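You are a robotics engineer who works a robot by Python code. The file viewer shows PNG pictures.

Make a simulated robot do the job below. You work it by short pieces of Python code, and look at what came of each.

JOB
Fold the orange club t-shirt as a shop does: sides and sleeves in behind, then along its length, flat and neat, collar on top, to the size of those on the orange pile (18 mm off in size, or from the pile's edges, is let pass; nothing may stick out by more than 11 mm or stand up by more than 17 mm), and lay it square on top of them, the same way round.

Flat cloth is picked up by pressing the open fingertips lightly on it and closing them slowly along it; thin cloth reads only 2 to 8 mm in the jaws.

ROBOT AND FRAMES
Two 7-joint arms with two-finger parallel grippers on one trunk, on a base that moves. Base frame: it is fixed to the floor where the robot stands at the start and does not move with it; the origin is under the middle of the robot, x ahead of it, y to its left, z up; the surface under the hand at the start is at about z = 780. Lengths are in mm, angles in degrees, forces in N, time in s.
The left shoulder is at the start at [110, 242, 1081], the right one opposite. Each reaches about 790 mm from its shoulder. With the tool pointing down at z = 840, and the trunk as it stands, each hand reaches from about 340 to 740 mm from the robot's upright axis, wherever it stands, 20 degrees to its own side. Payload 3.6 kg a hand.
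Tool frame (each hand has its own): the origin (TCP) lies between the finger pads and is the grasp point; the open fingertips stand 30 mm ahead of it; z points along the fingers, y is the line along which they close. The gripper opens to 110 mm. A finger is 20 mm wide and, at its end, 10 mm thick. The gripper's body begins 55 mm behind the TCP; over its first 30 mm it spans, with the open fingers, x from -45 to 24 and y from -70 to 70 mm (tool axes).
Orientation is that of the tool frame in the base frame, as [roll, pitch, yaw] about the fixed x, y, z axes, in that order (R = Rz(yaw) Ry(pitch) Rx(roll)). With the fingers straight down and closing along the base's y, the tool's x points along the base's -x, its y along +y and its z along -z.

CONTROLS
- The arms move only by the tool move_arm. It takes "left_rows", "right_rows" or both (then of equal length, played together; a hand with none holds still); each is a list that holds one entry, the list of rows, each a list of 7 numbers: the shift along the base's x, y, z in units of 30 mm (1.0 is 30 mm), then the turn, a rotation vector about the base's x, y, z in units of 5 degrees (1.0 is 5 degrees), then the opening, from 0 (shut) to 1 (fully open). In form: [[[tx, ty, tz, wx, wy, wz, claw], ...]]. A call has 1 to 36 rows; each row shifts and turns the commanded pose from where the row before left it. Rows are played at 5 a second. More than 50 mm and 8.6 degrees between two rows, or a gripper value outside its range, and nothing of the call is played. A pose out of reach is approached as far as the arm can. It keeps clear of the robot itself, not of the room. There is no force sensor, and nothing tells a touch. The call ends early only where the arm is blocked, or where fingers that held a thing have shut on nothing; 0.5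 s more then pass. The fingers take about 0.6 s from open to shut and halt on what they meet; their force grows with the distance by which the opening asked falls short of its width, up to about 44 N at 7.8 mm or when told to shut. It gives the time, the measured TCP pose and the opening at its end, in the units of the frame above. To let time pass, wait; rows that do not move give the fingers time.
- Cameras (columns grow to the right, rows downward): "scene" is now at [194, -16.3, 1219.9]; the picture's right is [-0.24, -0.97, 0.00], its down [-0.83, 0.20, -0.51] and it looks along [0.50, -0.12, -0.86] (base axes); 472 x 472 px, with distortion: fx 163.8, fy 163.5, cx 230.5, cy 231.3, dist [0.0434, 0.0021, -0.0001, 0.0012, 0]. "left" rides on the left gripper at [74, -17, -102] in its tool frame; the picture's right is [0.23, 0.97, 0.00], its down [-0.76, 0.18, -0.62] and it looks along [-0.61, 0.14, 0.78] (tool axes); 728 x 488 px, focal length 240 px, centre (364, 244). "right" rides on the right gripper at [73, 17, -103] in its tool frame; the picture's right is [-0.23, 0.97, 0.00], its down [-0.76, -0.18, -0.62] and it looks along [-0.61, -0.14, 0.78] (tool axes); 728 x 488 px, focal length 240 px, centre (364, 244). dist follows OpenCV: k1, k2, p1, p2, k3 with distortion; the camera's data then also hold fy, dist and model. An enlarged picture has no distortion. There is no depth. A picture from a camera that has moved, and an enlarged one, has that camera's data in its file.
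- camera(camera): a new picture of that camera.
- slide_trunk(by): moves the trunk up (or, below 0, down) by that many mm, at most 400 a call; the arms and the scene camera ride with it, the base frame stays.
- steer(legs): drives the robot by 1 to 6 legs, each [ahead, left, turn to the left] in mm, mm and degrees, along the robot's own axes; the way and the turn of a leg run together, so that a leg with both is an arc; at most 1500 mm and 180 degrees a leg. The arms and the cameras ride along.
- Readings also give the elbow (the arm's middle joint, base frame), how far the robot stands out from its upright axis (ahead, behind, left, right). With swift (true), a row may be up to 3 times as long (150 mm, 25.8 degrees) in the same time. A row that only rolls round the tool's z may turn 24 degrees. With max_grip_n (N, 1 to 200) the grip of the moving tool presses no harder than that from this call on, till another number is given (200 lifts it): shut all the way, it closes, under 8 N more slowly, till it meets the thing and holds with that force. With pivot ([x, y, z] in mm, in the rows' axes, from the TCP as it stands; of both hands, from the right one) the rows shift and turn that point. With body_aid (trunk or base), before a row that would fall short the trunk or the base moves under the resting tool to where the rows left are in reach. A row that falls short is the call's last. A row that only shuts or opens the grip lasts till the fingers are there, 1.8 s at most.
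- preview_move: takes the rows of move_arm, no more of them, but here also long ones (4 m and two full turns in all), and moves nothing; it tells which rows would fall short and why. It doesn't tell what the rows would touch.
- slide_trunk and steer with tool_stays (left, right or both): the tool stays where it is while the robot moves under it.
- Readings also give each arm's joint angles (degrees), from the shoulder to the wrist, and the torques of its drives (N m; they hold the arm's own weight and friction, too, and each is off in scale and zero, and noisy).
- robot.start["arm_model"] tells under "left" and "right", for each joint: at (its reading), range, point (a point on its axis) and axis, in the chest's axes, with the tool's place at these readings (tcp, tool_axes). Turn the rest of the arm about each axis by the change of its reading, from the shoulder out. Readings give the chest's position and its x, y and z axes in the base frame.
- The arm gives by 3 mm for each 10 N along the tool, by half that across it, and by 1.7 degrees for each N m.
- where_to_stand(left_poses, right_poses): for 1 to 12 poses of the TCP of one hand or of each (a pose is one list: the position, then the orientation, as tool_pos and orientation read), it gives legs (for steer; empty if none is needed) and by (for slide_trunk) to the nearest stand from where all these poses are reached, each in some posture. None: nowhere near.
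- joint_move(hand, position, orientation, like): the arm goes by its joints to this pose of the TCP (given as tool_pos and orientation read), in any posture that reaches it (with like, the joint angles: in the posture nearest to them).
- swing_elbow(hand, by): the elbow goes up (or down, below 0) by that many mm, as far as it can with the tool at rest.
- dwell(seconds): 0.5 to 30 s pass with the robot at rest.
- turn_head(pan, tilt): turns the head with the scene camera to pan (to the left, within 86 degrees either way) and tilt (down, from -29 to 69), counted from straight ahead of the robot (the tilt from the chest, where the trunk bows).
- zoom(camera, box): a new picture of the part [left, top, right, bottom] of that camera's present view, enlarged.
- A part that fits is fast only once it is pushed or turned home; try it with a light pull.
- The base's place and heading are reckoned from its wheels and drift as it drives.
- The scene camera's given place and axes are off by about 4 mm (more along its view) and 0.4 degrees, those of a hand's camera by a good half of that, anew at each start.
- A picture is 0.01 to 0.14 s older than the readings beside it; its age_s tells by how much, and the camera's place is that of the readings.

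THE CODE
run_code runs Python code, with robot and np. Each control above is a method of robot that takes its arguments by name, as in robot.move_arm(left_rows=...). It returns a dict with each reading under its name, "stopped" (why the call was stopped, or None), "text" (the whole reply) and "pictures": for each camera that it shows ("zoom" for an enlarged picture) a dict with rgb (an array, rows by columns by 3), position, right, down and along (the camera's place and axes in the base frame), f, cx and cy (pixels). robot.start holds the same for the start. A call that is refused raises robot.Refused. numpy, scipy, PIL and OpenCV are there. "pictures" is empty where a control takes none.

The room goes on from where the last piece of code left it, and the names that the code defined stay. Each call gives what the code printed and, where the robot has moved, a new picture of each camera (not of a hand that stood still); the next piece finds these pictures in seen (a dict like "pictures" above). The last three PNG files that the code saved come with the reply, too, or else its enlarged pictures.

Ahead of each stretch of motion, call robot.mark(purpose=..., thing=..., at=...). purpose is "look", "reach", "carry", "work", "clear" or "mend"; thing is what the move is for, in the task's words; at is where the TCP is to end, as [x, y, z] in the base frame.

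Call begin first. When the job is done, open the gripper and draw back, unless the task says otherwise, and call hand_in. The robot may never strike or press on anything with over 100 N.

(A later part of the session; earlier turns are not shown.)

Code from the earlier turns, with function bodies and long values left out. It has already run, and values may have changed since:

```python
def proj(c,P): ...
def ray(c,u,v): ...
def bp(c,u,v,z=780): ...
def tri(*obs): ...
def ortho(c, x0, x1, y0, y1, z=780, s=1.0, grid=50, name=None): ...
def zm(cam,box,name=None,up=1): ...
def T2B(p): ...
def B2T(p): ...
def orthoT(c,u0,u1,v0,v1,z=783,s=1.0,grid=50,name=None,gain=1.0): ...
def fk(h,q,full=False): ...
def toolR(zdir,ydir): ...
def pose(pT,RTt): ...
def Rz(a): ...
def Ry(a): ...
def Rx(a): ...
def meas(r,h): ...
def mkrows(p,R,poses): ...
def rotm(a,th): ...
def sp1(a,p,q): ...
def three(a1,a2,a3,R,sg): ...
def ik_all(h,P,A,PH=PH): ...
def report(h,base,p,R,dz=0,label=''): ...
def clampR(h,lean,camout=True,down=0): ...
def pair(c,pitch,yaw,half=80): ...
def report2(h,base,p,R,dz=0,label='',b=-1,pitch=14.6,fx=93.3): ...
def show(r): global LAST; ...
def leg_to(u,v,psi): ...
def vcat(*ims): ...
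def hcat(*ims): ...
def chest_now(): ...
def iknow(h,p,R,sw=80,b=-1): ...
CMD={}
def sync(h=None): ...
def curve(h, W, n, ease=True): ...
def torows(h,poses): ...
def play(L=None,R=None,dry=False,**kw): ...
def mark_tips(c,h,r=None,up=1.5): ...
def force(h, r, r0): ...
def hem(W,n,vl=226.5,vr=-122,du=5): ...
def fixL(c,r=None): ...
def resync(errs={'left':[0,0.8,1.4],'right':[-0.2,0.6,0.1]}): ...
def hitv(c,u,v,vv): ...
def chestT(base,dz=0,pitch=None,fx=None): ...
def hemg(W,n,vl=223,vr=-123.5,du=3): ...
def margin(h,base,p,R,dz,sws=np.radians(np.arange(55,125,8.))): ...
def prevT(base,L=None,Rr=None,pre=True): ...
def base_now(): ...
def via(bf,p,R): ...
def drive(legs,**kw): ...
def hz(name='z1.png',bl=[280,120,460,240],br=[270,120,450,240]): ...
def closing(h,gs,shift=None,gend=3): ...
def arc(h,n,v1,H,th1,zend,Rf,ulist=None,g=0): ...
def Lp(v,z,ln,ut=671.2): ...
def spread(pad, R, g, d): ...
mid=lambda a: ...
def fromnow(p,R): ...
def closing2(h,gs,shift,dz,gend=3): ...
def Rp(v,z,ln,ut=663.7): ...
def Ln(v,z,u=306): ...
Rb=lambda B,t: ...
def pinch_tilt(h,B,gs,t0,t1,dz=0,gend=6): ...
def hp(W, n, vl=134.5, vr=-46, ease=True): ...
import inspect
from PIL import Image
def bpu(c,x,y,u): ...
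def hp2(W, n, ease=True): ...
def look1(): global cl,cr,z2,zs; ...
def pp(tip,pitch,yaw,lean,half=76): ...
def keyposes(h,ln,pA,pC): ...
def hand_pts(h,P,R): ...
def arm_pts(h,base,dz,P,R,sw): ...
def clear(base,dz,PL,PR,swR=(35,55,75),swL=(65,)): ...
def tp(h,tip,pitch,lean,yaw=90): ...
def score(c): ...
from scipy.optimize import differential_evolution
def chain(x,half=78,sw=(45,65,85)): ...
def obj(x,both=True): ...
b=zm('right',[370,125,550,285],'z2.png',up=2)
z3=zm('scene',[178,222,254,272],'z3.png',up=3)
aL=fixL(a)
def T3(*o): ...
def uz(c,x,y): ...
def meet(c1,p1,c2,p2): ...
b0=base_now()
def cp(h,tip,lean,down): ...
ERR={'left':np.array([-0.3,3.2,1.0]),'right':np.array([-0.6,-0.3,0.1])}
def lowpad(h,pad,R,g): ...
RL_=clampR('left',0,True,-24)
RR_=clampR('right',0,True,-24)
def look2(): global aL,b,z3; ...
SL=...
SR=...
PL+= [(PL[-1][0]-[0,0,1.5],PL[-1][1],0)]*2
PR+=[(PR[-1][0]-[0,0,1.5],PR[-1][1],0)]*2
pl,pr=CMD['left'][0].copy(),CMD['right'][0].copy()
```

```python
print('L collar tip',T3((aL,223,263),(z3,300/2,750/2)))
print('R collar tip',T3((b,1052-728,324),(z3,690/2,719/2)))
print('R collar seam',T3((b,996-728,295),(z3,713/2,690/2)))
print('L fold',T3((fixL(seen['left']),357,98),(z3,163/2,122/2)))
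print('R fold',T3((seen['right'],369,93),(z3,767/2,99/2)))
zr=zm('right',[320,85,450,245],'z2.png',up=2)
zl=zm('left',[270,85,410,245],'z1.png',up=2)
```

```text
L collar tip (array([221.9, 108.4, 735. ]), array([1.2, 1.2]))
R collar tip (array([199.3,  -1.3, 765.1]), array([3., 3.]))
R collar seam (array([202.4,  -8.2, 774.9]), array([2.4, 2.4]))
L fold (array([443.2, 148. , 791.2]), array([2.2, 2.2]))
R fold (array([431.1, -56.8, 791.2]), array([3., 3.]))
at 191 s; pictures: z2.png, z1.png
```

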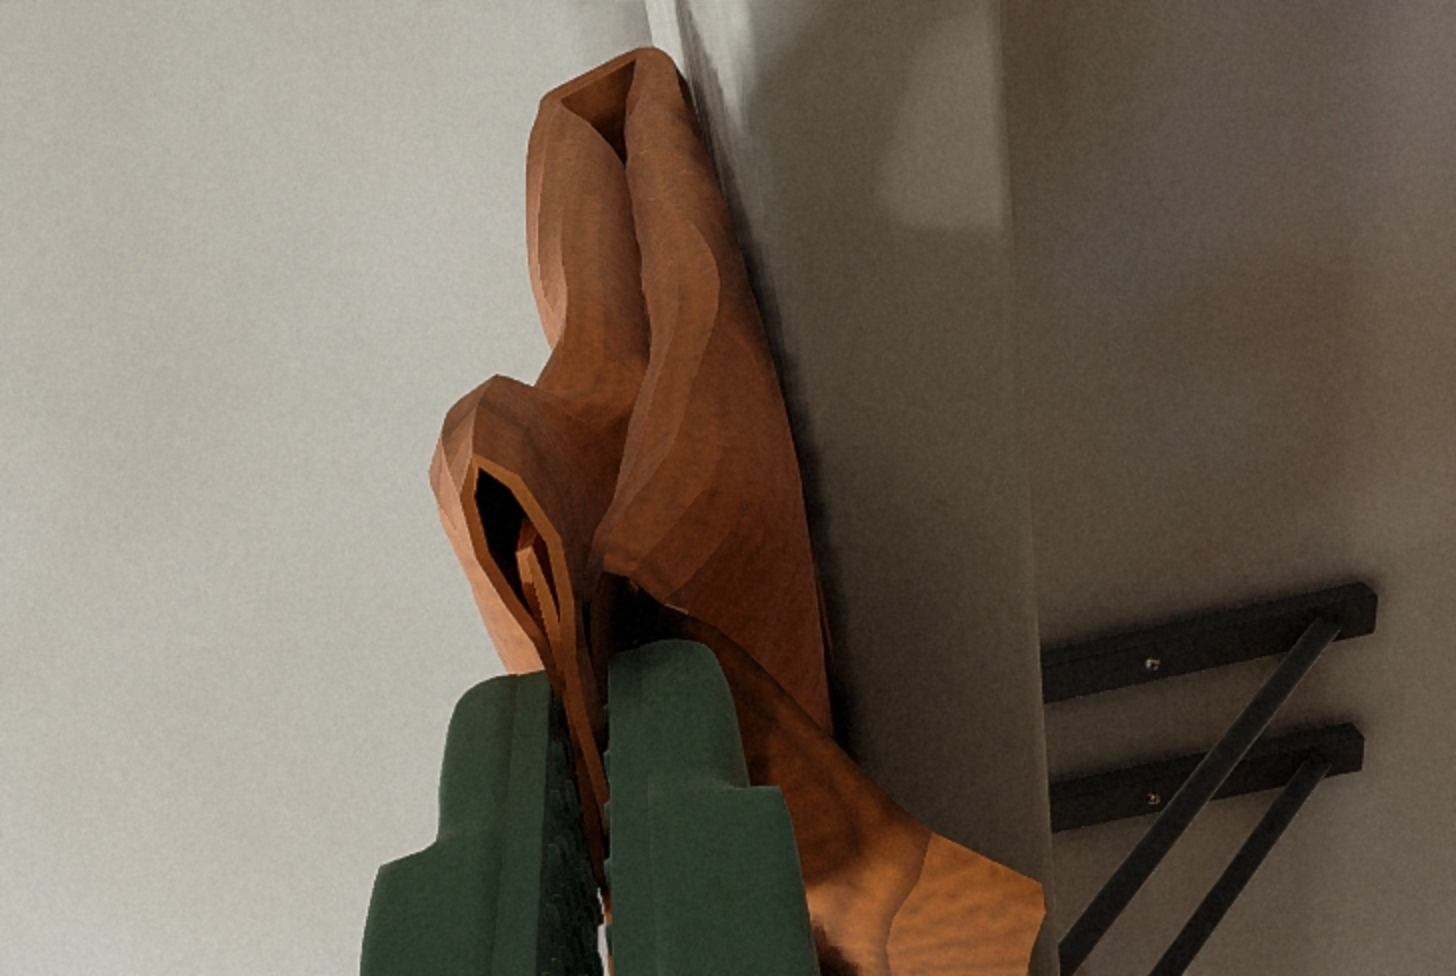

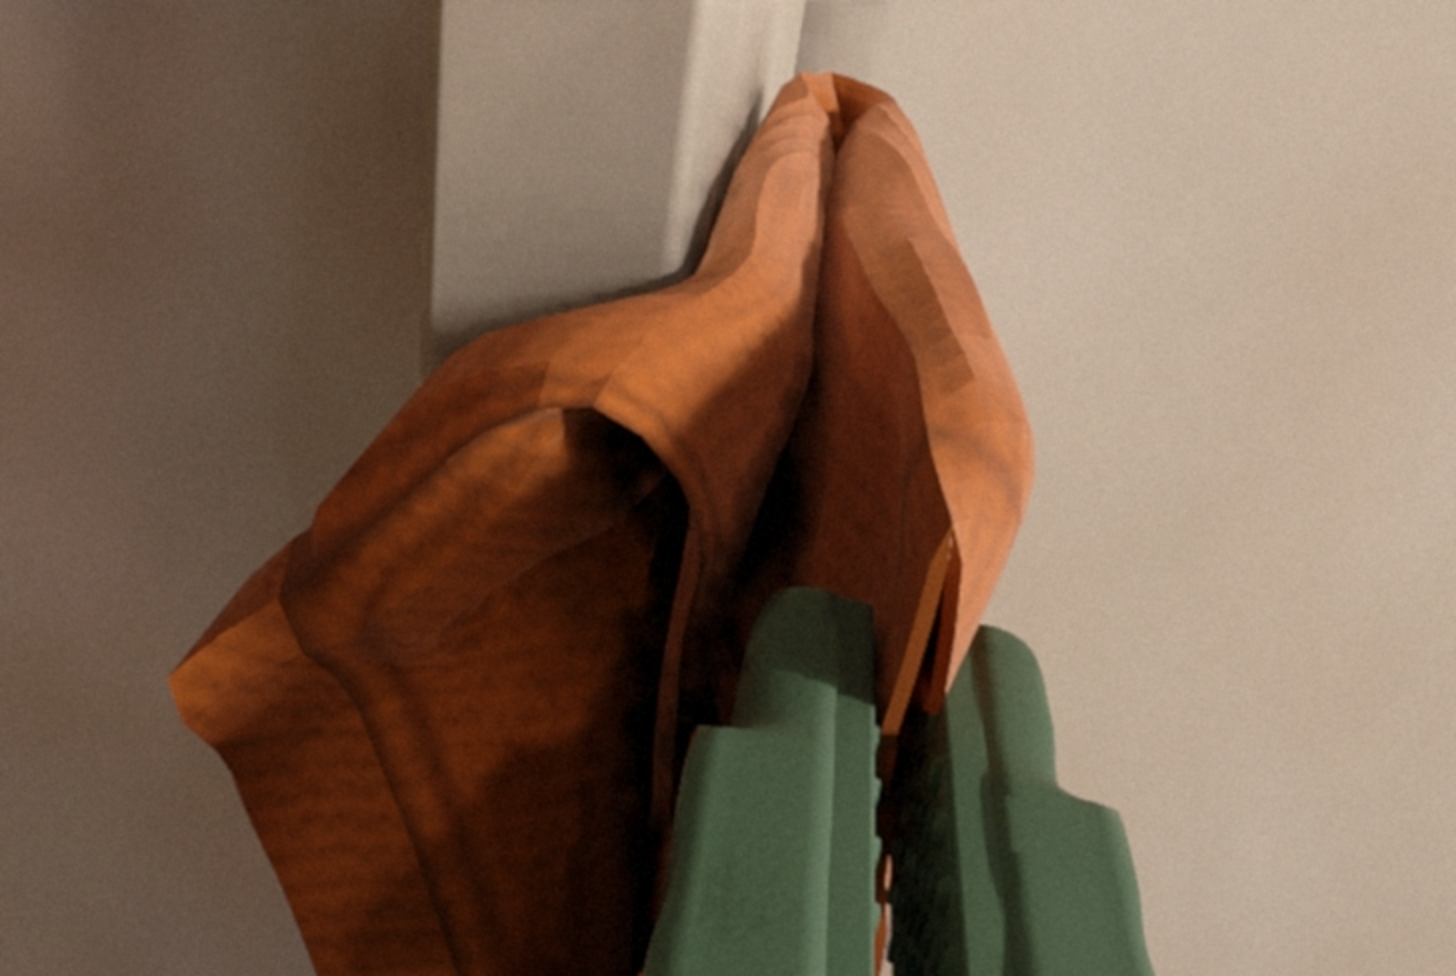

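```python
robot.mark(purpose='mend',thing='orange club t-shirt (free the shoulder edge)',at=list(T2B([177,-21,810]).round()))
p,R,g=CMD['right']
r=play(R=[(p+[0,0,4],R,12/110),(p+[-1,0,7],R,18/110),(p+[-2,0,7],R,18/110)])
zr=zm('right',[320,85,470,265],'z2.png',up=2)
z3=zm('scene',[175,200,255,280],'z3.png',up=2)
```

```text
t 191.7 stopped None
left T [186.6 123.1 805.9] z [ 1. -0.  0.] x [0. 1. 0.] g 4.6 q [56.5, 27.4, -100.2, 116.4, -11.7, -119.5, 47.0] el [ 13. 407. 862.]
right T [177.2 -20.8 813.5] z [ 1. -0. -0.] x [-0. -1.  0.] g 18.0 q [41.9, 26.6, -84.8, 117.9, -27.5, -103.8, 29.2] el [ -48. -308.  823.]
base T [-289.5   50.6] -0.5 chest [-199.3   49.1 1086.2] pitch -14.6 out [510.0, 320.0, 420.0, 420.0]
 err left [0.3 3.3 1.4] [ 0.2 -0.  -0.1] tq [8.84, -0.72, 5.0, 5.21, -1.07, -0.63, -0.01]
 err right [-0.4 -0.1  0.1] [-0.   0.2 -0. ] tq [7.63, -0.7, 3.79, 5.44, -0.98, -0.49, 0.02]
at 193 s; pictures: scene, right, z2.png, z3.png
```

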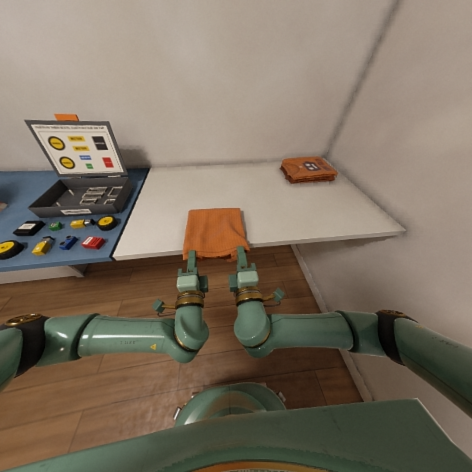

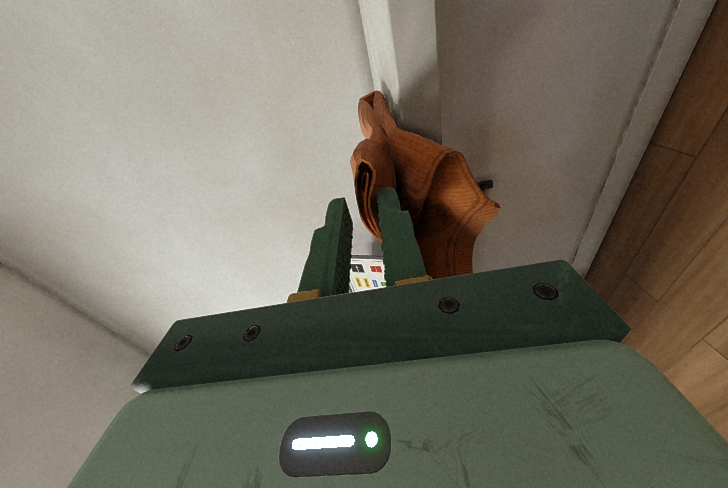

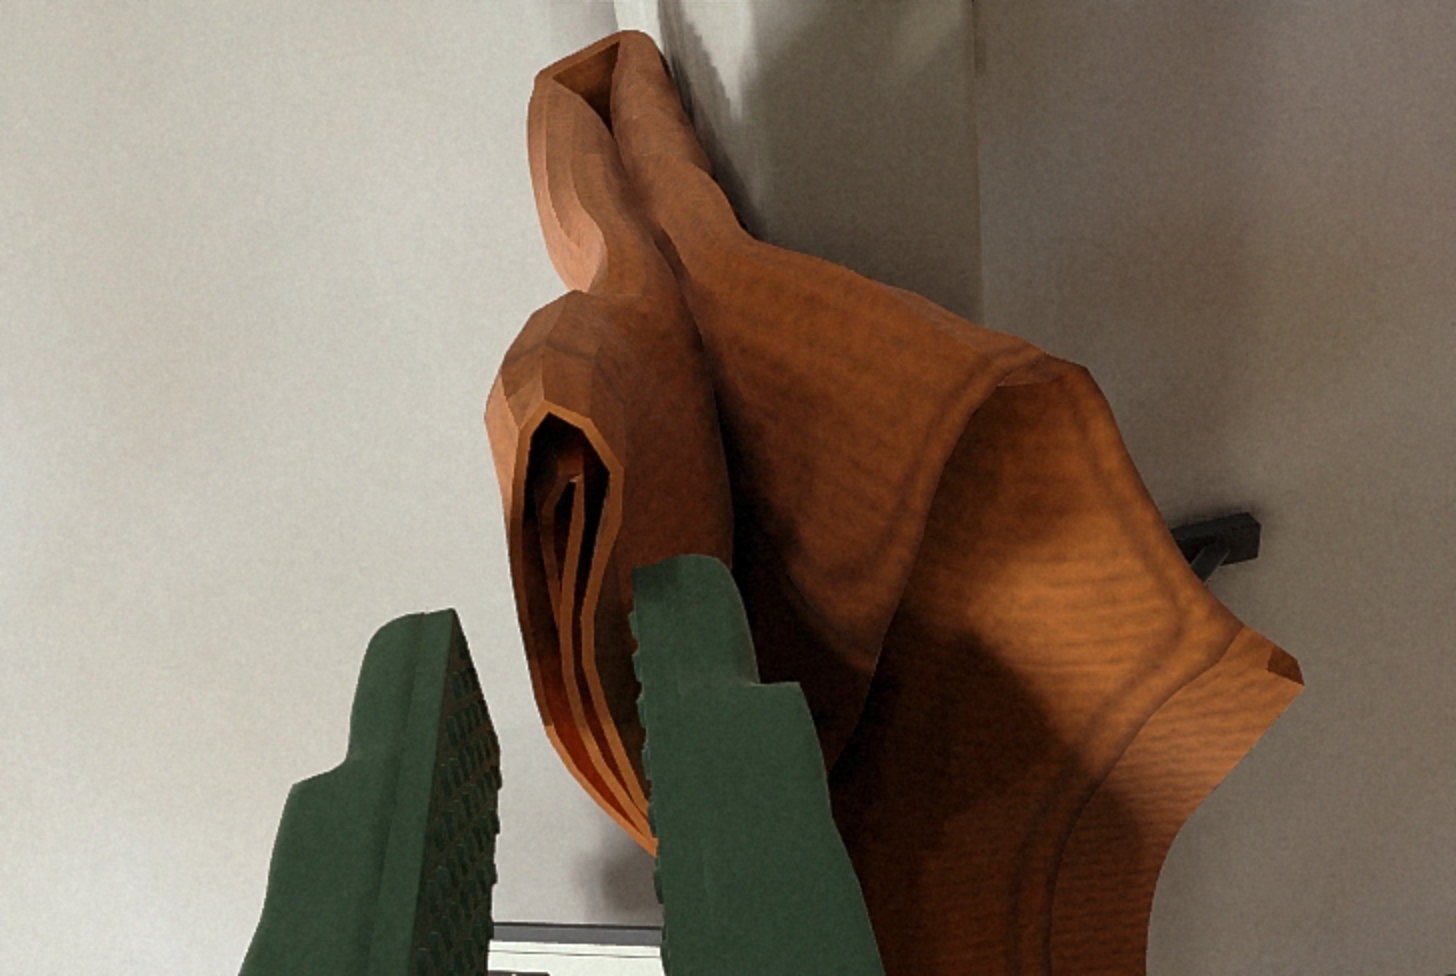

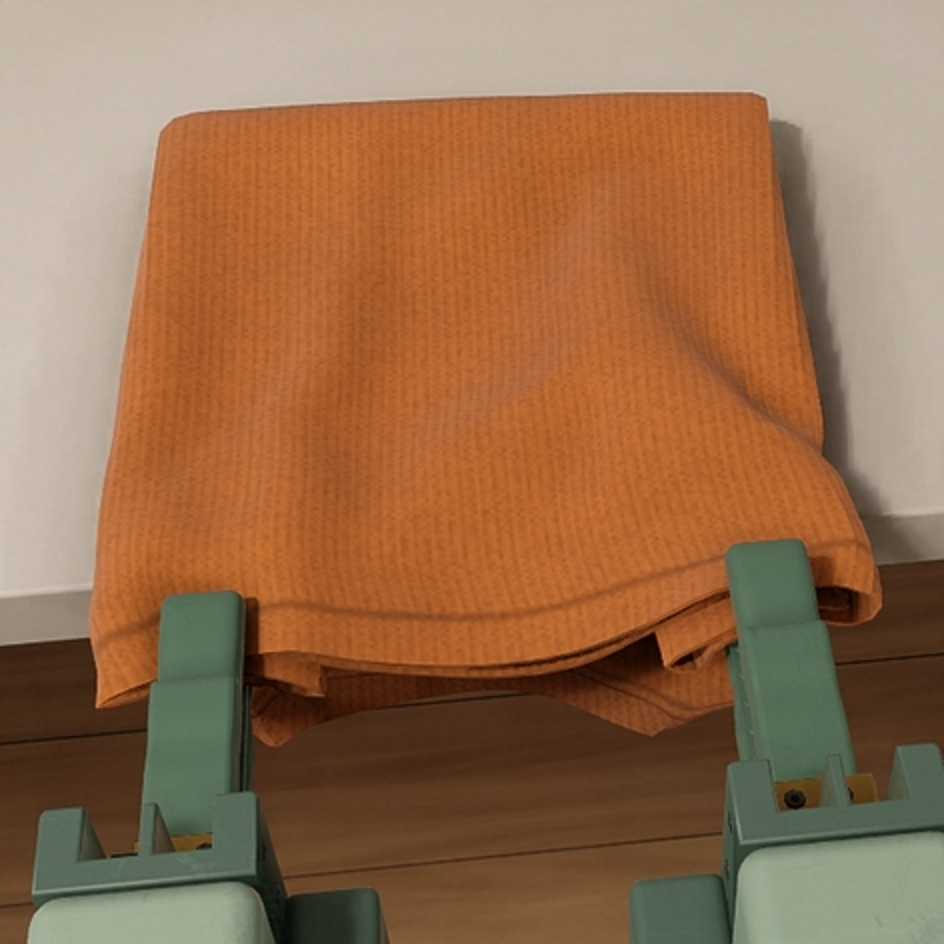

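```python
print('R collar tip',T3((zr,1302/2,680/2),(z3,652/2,736/2)))
print('R collar seam',T3((zr,1243/2,628/2),(z3,690/2,722/2)))
print('R hem corner',T3((zr,548/2,405/2),(z3,877/2,600/2)))
zl=zm('left',[230,85,410,265],'z1.png',up=2)
orthoT(z3,170,520,-100,200,z=795,s=2.5,grid=25,name='o.png')
```

```text
R collar tip (array([218.7,   7.3, 724.5]), array([3.5, 3.5]))
R collar seam (array([216.8,  -3.6, 733.4]), array([3.7, 3.7]))
R hem corner (array([205.7, -51.7, 807.4]), array([2.2, 2.2]))
at 193 s; pictures: z1.png, o.png
```

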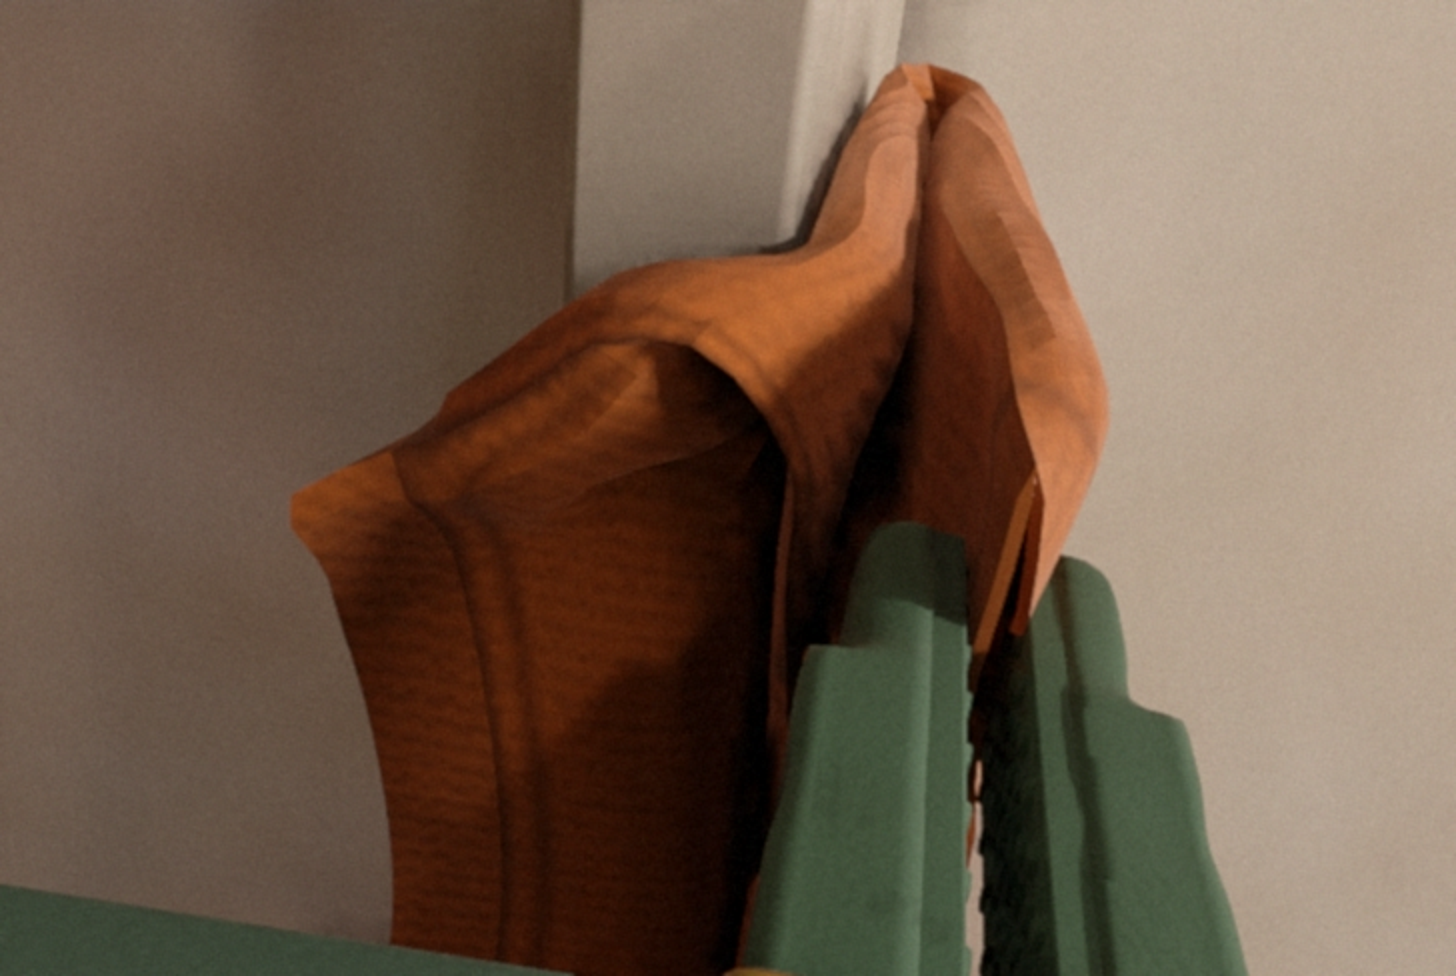

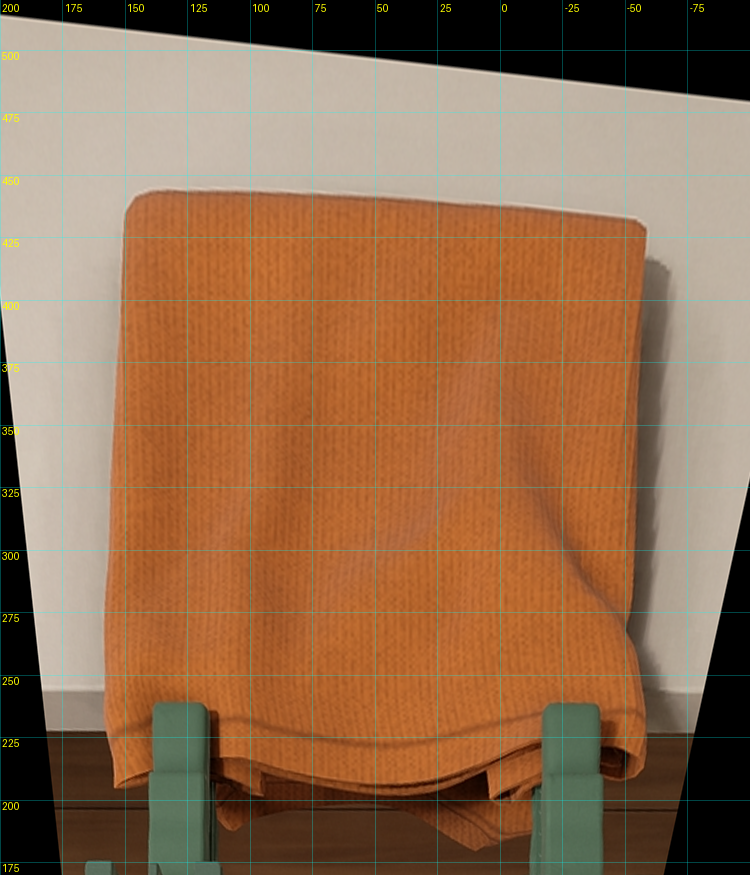

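```python
robot.mark(purpose='mend',thing='orange club t-shirt (draw the right hem corner taut)',at=list(T2B([174,-28,808]).round()))
R0_=clampR('right',0,True,0)
PR=[lowpad('right',p,R0_,g) for p,g in (((212,-25,800),26),((220,-29,799),27),((225,-31,800),24),((225,-31,802),15),((225,-31,804),8))]
pc=PR[-1][0]-[0,0,2]
PR+=[(pc,R0_,0),(pc,R0_,0),(pc+[-4,0.5,3],R0_,0),(pc+[-11,1.5,5],R0_,0),(pc+[-18,2.5,4],R0_,0),(pc+[-21,3,2],R0_,0)]
pl,Rl,_=CMD['left']
PL=[(pl,Rl,0)]*7+[(pl+[-x,0,0],Rl,0) for x in (0.5,1.5,2.5,3)]
r=play(L=PL,R=PR)
zr=zm('right',[320,85,520,265],'z2.png',up=2)
zl=zm('left',[220,85,410,265])
z3=zm('scene',[175,200,255,280],'z3.png',up=2)
orthoT(z3,170,520,-100,200,z=795,s=2.5,grid=25,name='o.png')
```

```text
t 195.9 stopped None
left T [183.6 123.7 805.7] z [ 1. -0.  0.] x [0. 1. 0.] g 4.6 q [56.1, 27.5, -100.2, 116.8, -11.9, -119.9, 46.9] el [ 12. 407. 861.]
right T [174.4 -27.2 808.2] z [ 1. -0. -0.] x [-0. -1.  0.] g 4.1 q [41.5, 27.9, -85.4, 118.1, -28.1, -103.8, 30.5] el [ -51. -315.  824.]
base T [-289.5   50.6] -0.5 chest [-199.1   49.2 1085.8] pitch -14.6 out [500.0, 320.0, 420.0, 420.0]
 err left [0.3 3.9 1.2] [ 0.2 -0.  -0.1] tq [8.54, -0.63, 5.08, 5.2, -1.05, -0.62, -0.03]
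 err right [-0.2  0.5  0.3] [-0.   0.2 -0. ] tq [7.78, -0.43, 3.64, 5.43, -0.96, -0.48, 0.02]
at 196 s; pictures: scene, right, z2.png, z3.png, o.png
```

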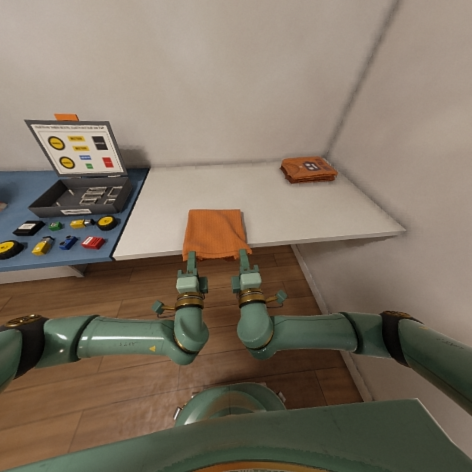

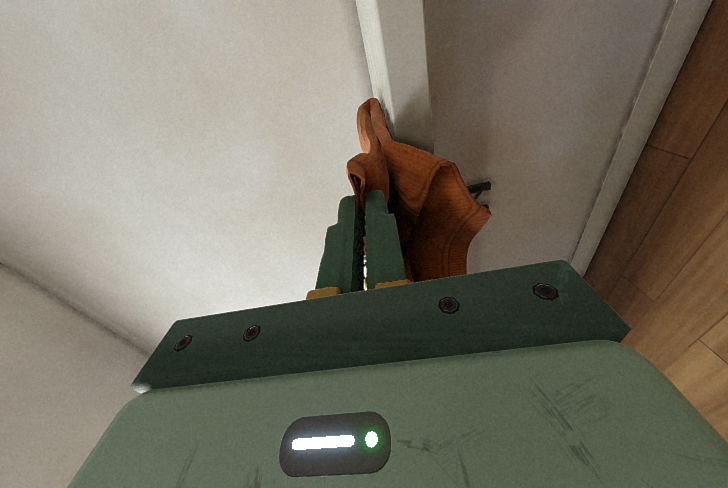

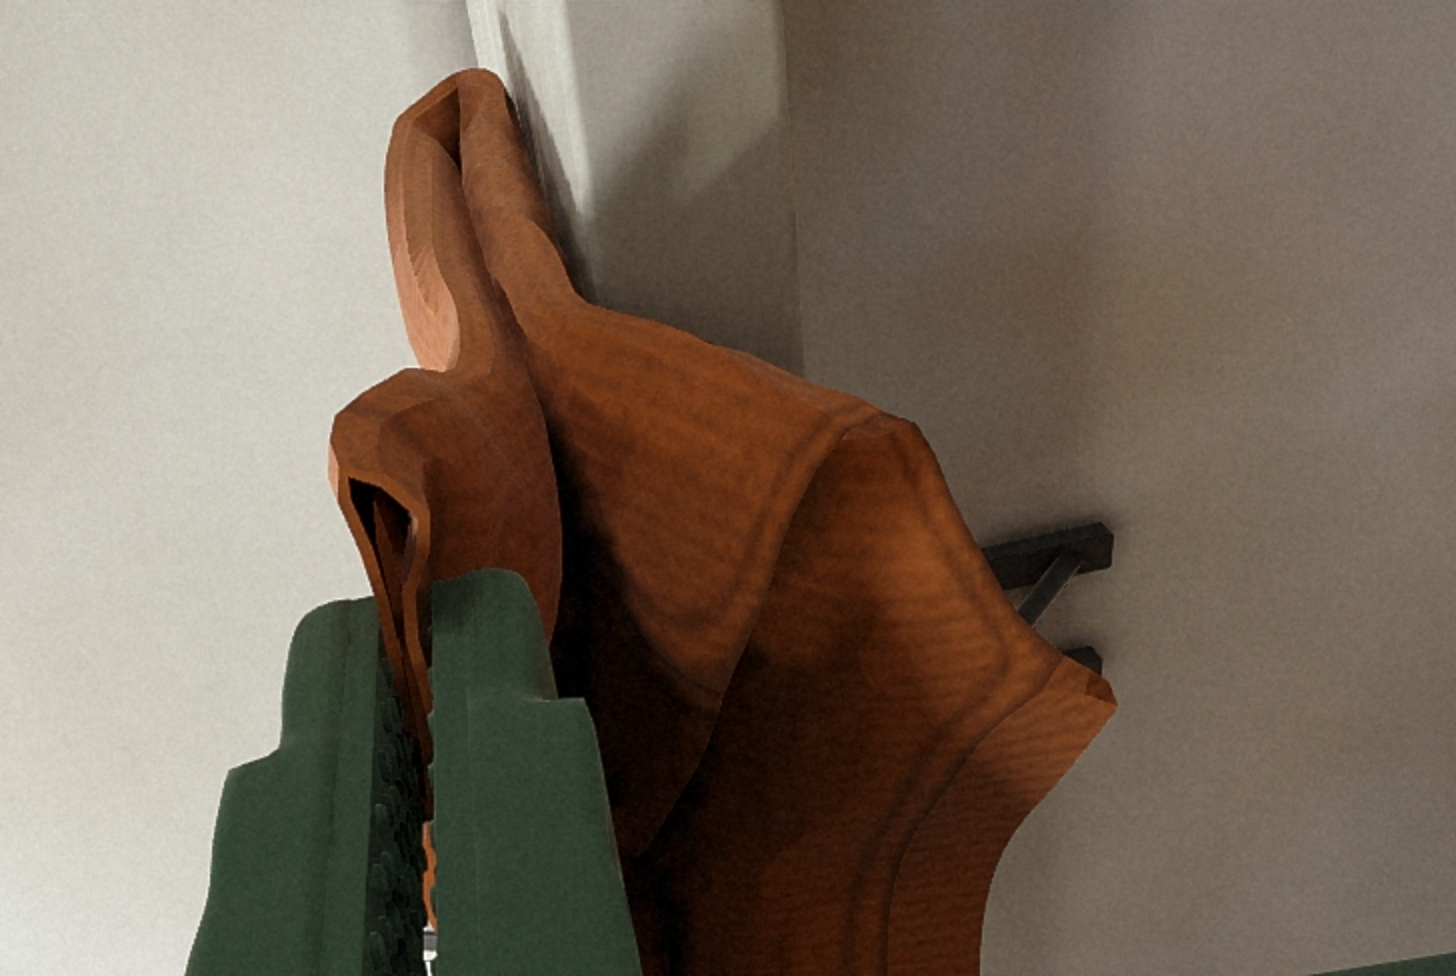

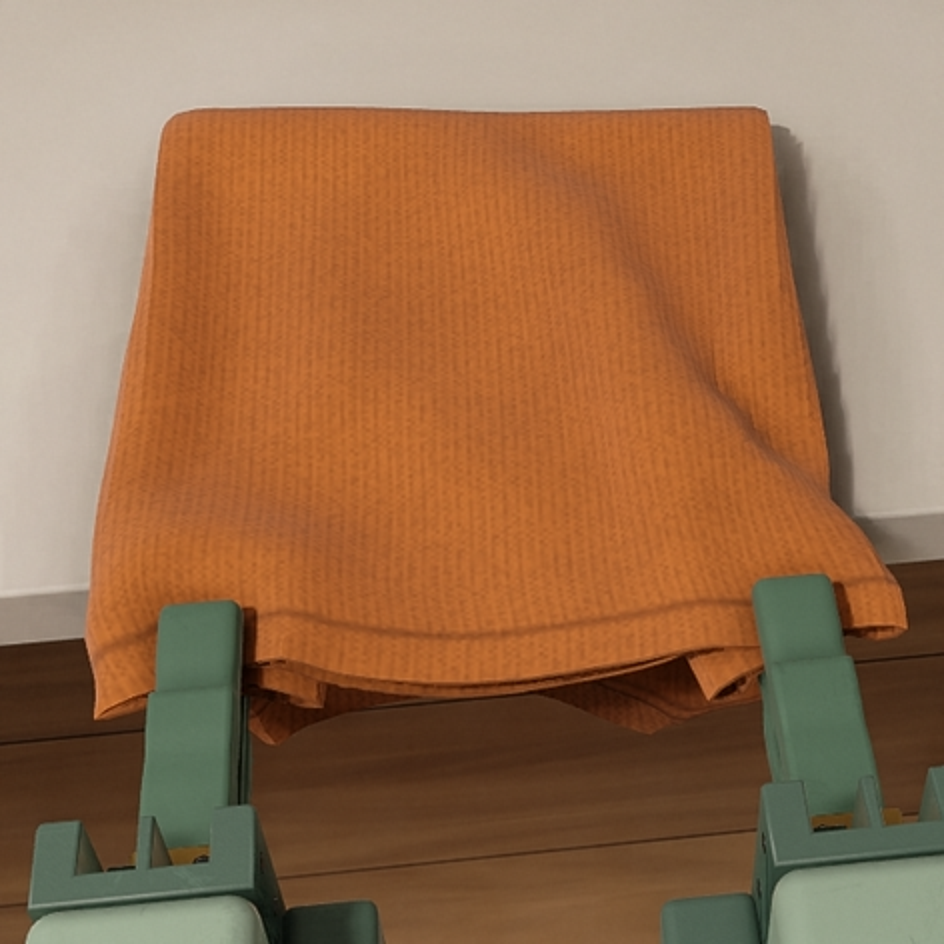

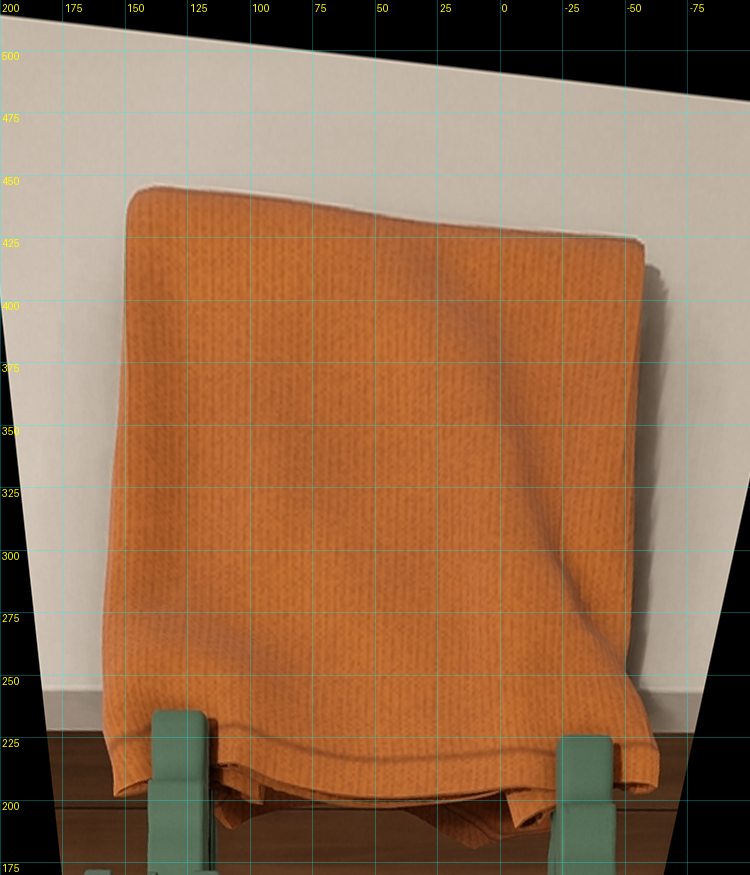

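```python
def hand_pts(h,P,R):
    s=-17 if h=='left' else 17
    L=[((0,0,20),14),((0,0,-5),18),((0,0,-30),22)]+[((-5,y,-70),28) for y in (-42,-21,0,21,42)]+[((0,0,z),41) for z in (-100,-125,-150)]+[((0,0,-190),50),((74,s,-102),24),((-32,0,-72),20)]
    return np.array([P+R@np.array(x,float) for x,_ in L]),np.array([r for _,r in L],float)
src=inspect.getsource(arm_pts).replace("np.linspace(52,44,10)","np.linspace(49,38,10)");exec(src)
for lL,lR in ((20,28),(18,26),(24,30)):
  def obj2(y):
    x=np.r_[y[:3],0,lL,lR,y[3:]]
    c1,c2=chain(x,77);return -min(score(c1),score(c2),22)+0.2*max(0,x[6]-x[7]-25)+0.2*max(0,x[8]-x[9]-25)
  o=differential_evolution(obj2,[(30,62),(-280,-60),(-30,15),(140,190),(95,145),(135,160),(95,140)],seed=1,maxiter=50,popsize=8,tol=0.01,polish=False)
  x=np.r_[o.x[:3],0,lL,lR,o.x[3:]];print(x.round(),round(-o.fun))
  for c in chain(x,77): print('  ',None if c is None else (c[0].T.round().astype(int).tolist(),round(c[1]),round(c[2]),round(c[3])))
  for down in (-36,-30,0):
    c=clear(b0,0,cp('left',(255,129,745),lL,down),cp('right',(245,-22,735),lR,down),(45,65,85))
    print('   clamp',down,None if c is None else (c[0].T[[0,3]].round().astype(int).tolist(),round(c[1]),round(c[2]),round(c[3])))
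```

```text
[  58. -151.  -11.    0.   20.   28.  189.  120.  146.  107.] 2
   ([[14, 39, 53], [37, 34, 24], [41, 41, 41], [27, 32, 34]], 550, 566, 7)
   ([[15, 25, 36], [144, 118, 103], [41, 41, 41], [20, 25, 28]], 451, 562, 36)
   clamp -36 ([[23, 23, 23], [6, 8, 8]], 535, 599, 44)
   clamp -30 ([[23, 23, 23], [13, 15, 11]], 514, 581, 47)
   clamp 0 ([[23, 23, 23], [24, 27, 12]], 413, 498, 58)
[  61. -152.  -10.    0.   18.   26.  185.  120.  143.  107.] 3
   ([[13, 36, 50], [37, 34, 24], [35, 35, 35], [29, 34, 35]], 551, 566, 7)
   ([[14, 25, 36], [142, 116, 101], [35, 35, 35], [21, 26, 30]], 457, 561, 34)
   clamp -36 ([[23, 23, 23], [9, 10, 10]], 537, 596, 43)
   clamp -30 ([[23, 23, 23], [15, 17, 13]], 515, 577, 46)
   clamp 0 ([[23, 23, 23], [25, 29, 15]], 413, 492, 57)
[  61. -146.  -13.    0.   24.   30.  189.  118.  136.   98.] 1
   ([[13, 39, 56], [32, 32, 23], [46, 46, 46], [25, 30, 32]], 542, 567, 7)
   ([[13, 25, 36], [124, 97, 80], [46, 46, 46], [22, 28, 31]], 446, 557, 33)
   clamp -36 ([[30, 30, 30], [3, 4, 4]], 532, 601, 46)
   clamp -30 ([[30, 30, 30], [11, 13, 9]], 512, 584, 49)
   clamp 0 ([[29, 29, 29], [23, 26, 8]], 414, 503, 60)
at 196 s; pictures: none, as the robot has not moved
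```

```python
LEAN={'left':19,'right':27}
robot.mark(purpose='mend',thing='orange club t-shirt (centre and lay the hem)',at=list(T2B([185,52,786]).round()))
def cR(h,t,lean=0): return clampR(h,lean,True,-t)
PL=[lowpad('left',p,cR('left',t),g) for p,t,g in (((213.5,124.5,801),4,0),((214,125.5,795),9,0),((215,126,789),14,0))]
PR=[lowpad('right',p,cR('right',t),g) for p,t,g in (((204,-24,803),4,0),((204,-20,797),9,0),((205,-18.5,789),14,0))]
r=play(L=PL,R=PR)
robot.mark(purpose='clear',thing='orange club t-shirt',at=list(T2B([140,70,765]).round()))
PL=[lowpad('left',p,cR('left',t,l),g) for p,t,g,l in (((215,126,787),14,14,0),((214,126,785),16,28,0),((209,126,781),17,42,1),((199,126,775),17,56,4),((189,127,766),17,68,8),((182,128,754),16,80,12),((180,129,742),15,90,16),((180,129.5,735),15,96,19))]
PR=[lowpad('right',p,cR('right',t,l),g) for p,t,g,l in (((205,-18.5,787),14,14,0),((204,-18.5,785),16,28,0),((199,-18.5,781),17,42,1),((189,-18.5,775),17,56,6),((179,-19,766),17,68,12),((173,-20,754),16,80,18),((171,-21,742),15,90,23),((171,-22,735),15,96,27))]
r=play(L=PL,R=PR)
def look3():
    global aL,b,z3
    a=zm('left',[200,70,440,270]);b=zm('right',[310,80,550,280]);aL=fixL(a)
    hcat(Image.fromarray(a['rgb']),Image.fromarray(b['rgb'])).save('z1.png')
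    z3=zm('scene',[175,200,255,280],'z3.png',up=2)
    orthoT(z3,170,520,-100,200,z=795,s=2.5,grid=25,name='o.png')
look3()
```

```text
t 197.8 stopped None
left T [185.6 125.5 781.9] z [0.97 0.   0.24] x [-0.  1.  0.] g 4.3 q [53.4, 24.6, -103.8, 102.3, -26.7, -121.1, 57.6] el [  2. 393. 847.]
right T [177.4 -18.4 781.2] z [ 0.97 -0.    0.24] x [-0. -1.  0.] g 4.1 q [41.4, 23.7, -90.2, 101.5, -44.2, -105.4, 45.3] el [ -50. -293.  816.]
base T [-289.5   50.6] -0.5 chest [-199.2   49.2 1086.3] pitch -14.6 out [510.0, 320.0, 410.0, 400.0]
 err left [-0.6  2.7  1.2] [0.2 0.1 0.1] tq [8.71, -0.45, 4.61, 4.91, -1.01, -0.72, -0.03]
 err right [ 0.9 -0.2 -0.4] [-0.1  0.1 -0.1] tq [8.43, -1.0, 3.72, 5.47, -0.85, -0.58, -0.04]
t 199.9 stopped None
left T [139.6 139.2 774.3] z [ 0.91 -0.33  0.24] x [0.32 0.94 0.08] g 96.5 q [62.0, 33.4, -121.6, 110.1, -38.5, -112.9, 60.2] el [ 15. 440. 885.]
right T [133.9  -8.5 773.9] z [ 0.86 -0.45  0.23] x [-0.44 -0.89 -0.12] g 96.0 q [24.4, 5.1, -73.8, 89.0, -48.0, -125.6, 51.9] el [-122. -194.  774.]
base T [-289.5   50.6] -0.5 chest [-199.5   49.2 1086.6] pitch -14.6 out [480.0, 320.0, 470.0, 310.0]
 err left [-0.9  3.1  1.3] [-0.   0.  -0.2] tq [8.22, 0.89, 3.92, 4.99, -1.02, -0.66, -0.07]
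 err right [ 0.5 -0.4 -0.4] [ 0.1 -0.1 -0. ] tq [6.23, -4.99, 1.52, 5.94, -0.94, -0.69, 0.01]
at 200 s; pictures: scene, right, left, z1.png, z3.png, o.png
```

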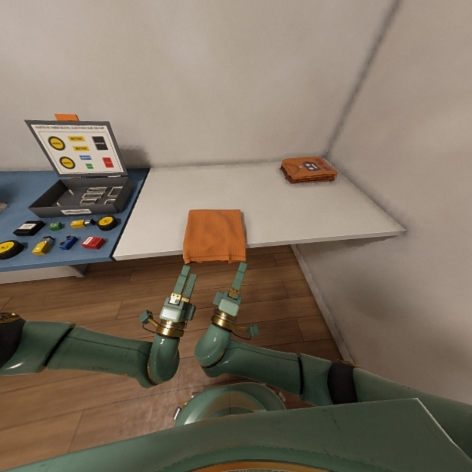

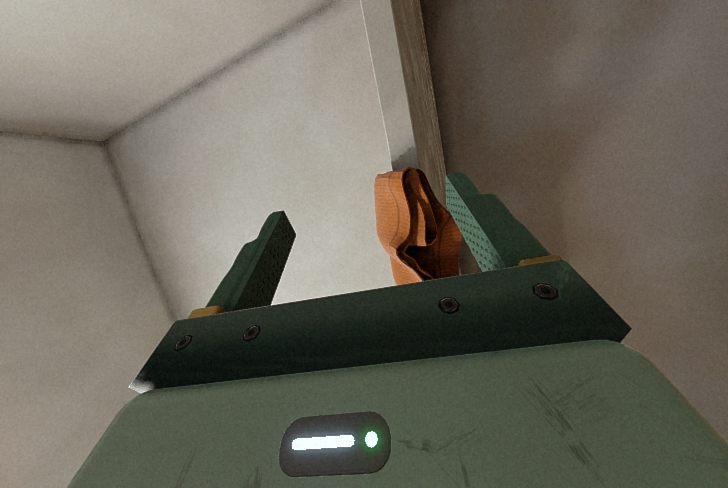

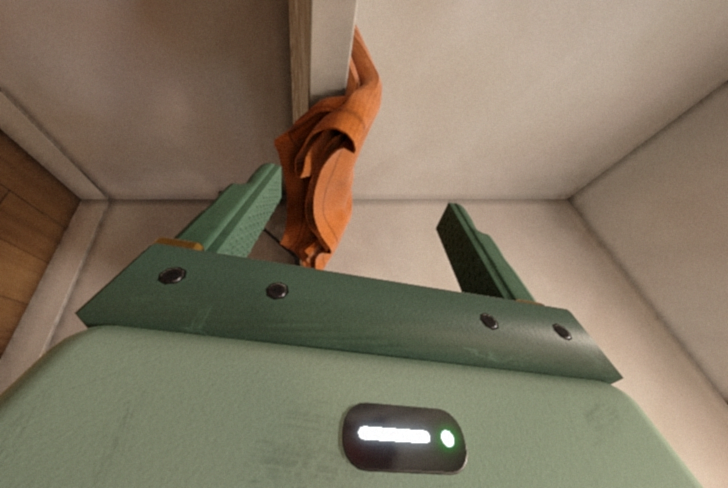

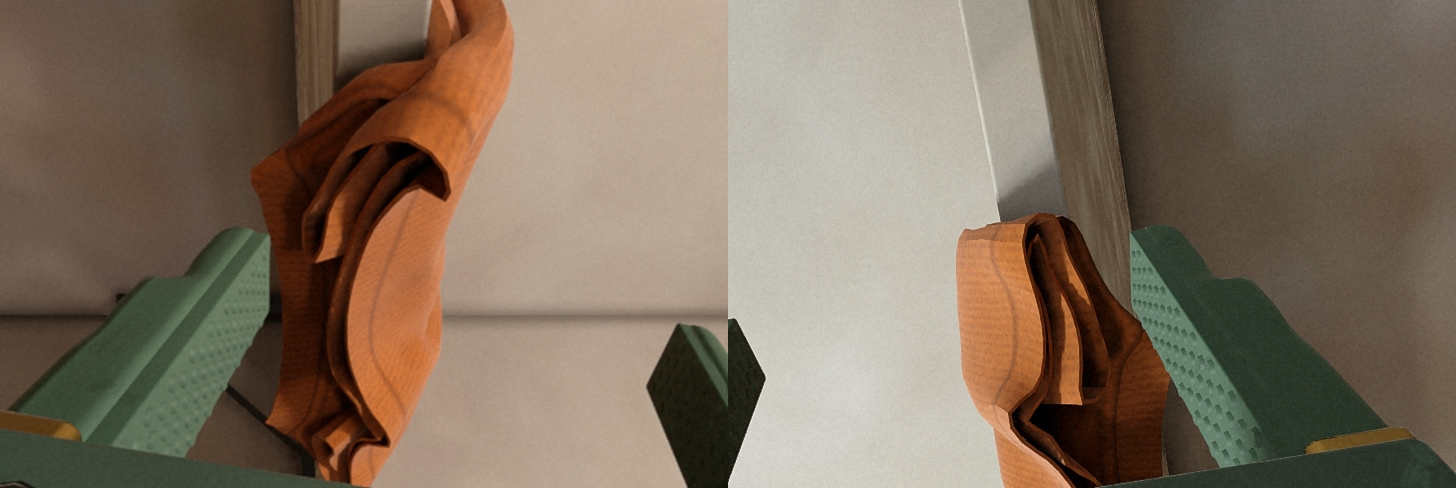

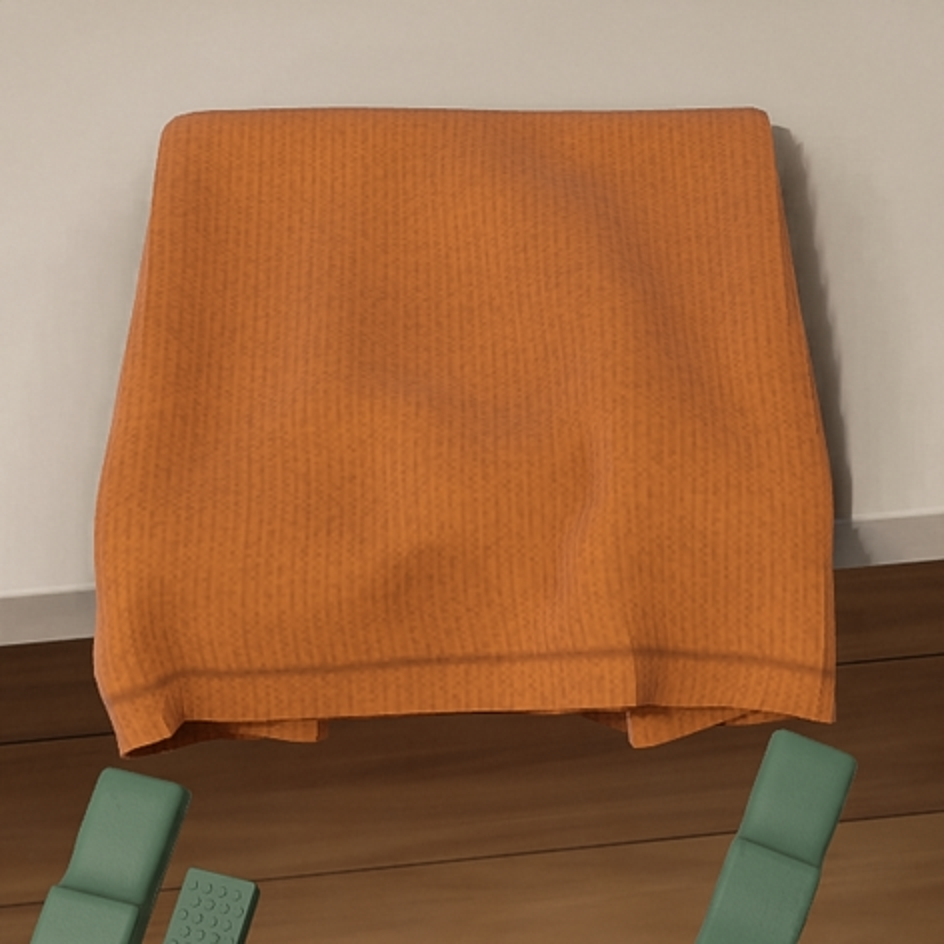

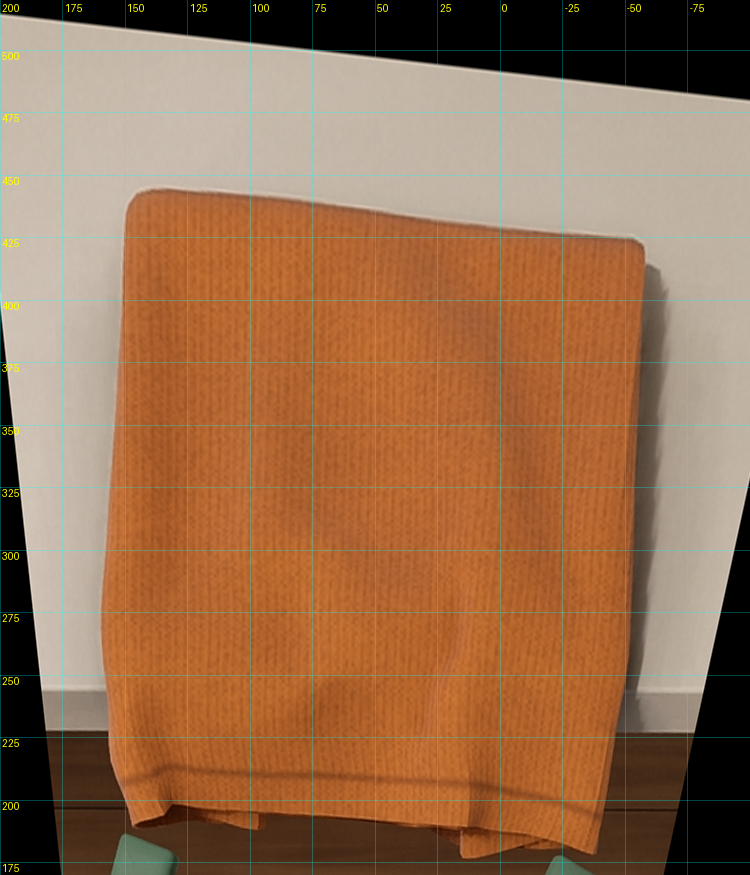

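```python
robot.mark(purpose='reach',thing='orange club t-shirt (collar end, all layers)',at=list(T2B([208,66,790]).round()))
SL=[(190,731,16,96),(206,728,19,96),(224,729,23,94),(237,736,27,90),(240,748,28,78),(240,760,26,65),(240,770,21,55),(241,777,14,47),(242,781,8,41),(242,782,5,39)]
SR=[(184,726,16,98),(202,718,18,100),(222,717,22,100),(237,724,26,96),(239,738,27,84),(237,753,25,71),(234,766,20,59),(232,775,14,49),(231,780,8,42),(231,782,5,39)]
PL=[lowpad('left',(u,129,z),cR('left',t,19),g) for u,z,t,g in SL]
PR=[lowpad('right',(u,-21,z),cR('right',t,27),g) for u,z,t,g in SR]
r=play(L=PL,R=PR)
look3()
```

```text
t 203.1 stopped None
left T [212.8 138.7 798.9] z [ 0.94 -0.33  0.08] x [0.32 0.95 0.03] g 38.4 q [74.3, 35.3, -119.5, 114.1, -25.7, -99.1, 56.6] el [ 49. 448. 934.]
right T [203.7  -7.2 799. ] z [ 0.89 -0.45  0.07] x [-0.45 -0.89 -0.03] g 38.9 q [33.0, 4.1, -69.7, 92.4, -35.9, -119.0, 36.8] el [ -74. -189.  788.]
base T [-289.5   50.6] -0.5 chest [-199.5   49.4 1086.7] pitch -14.6 out [540.0, 320.0, 480.0, 310.0]
 err left [0.4 3.1 0.9] [0.1 0.2 0. ] tq [9.84, 0.16, 5.53, 3.62, -1.01, -0.71, -0.01]
 err right [ 0.4 -0.1  0. ] [-0.3  0.3 -0.1] tq [8.27, -5.17, 2.2, 5.75, -0.92, -0.49, 0.04]
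at 203 s; pictures: scene, right, left, z1.png, z3.png, o.png
```

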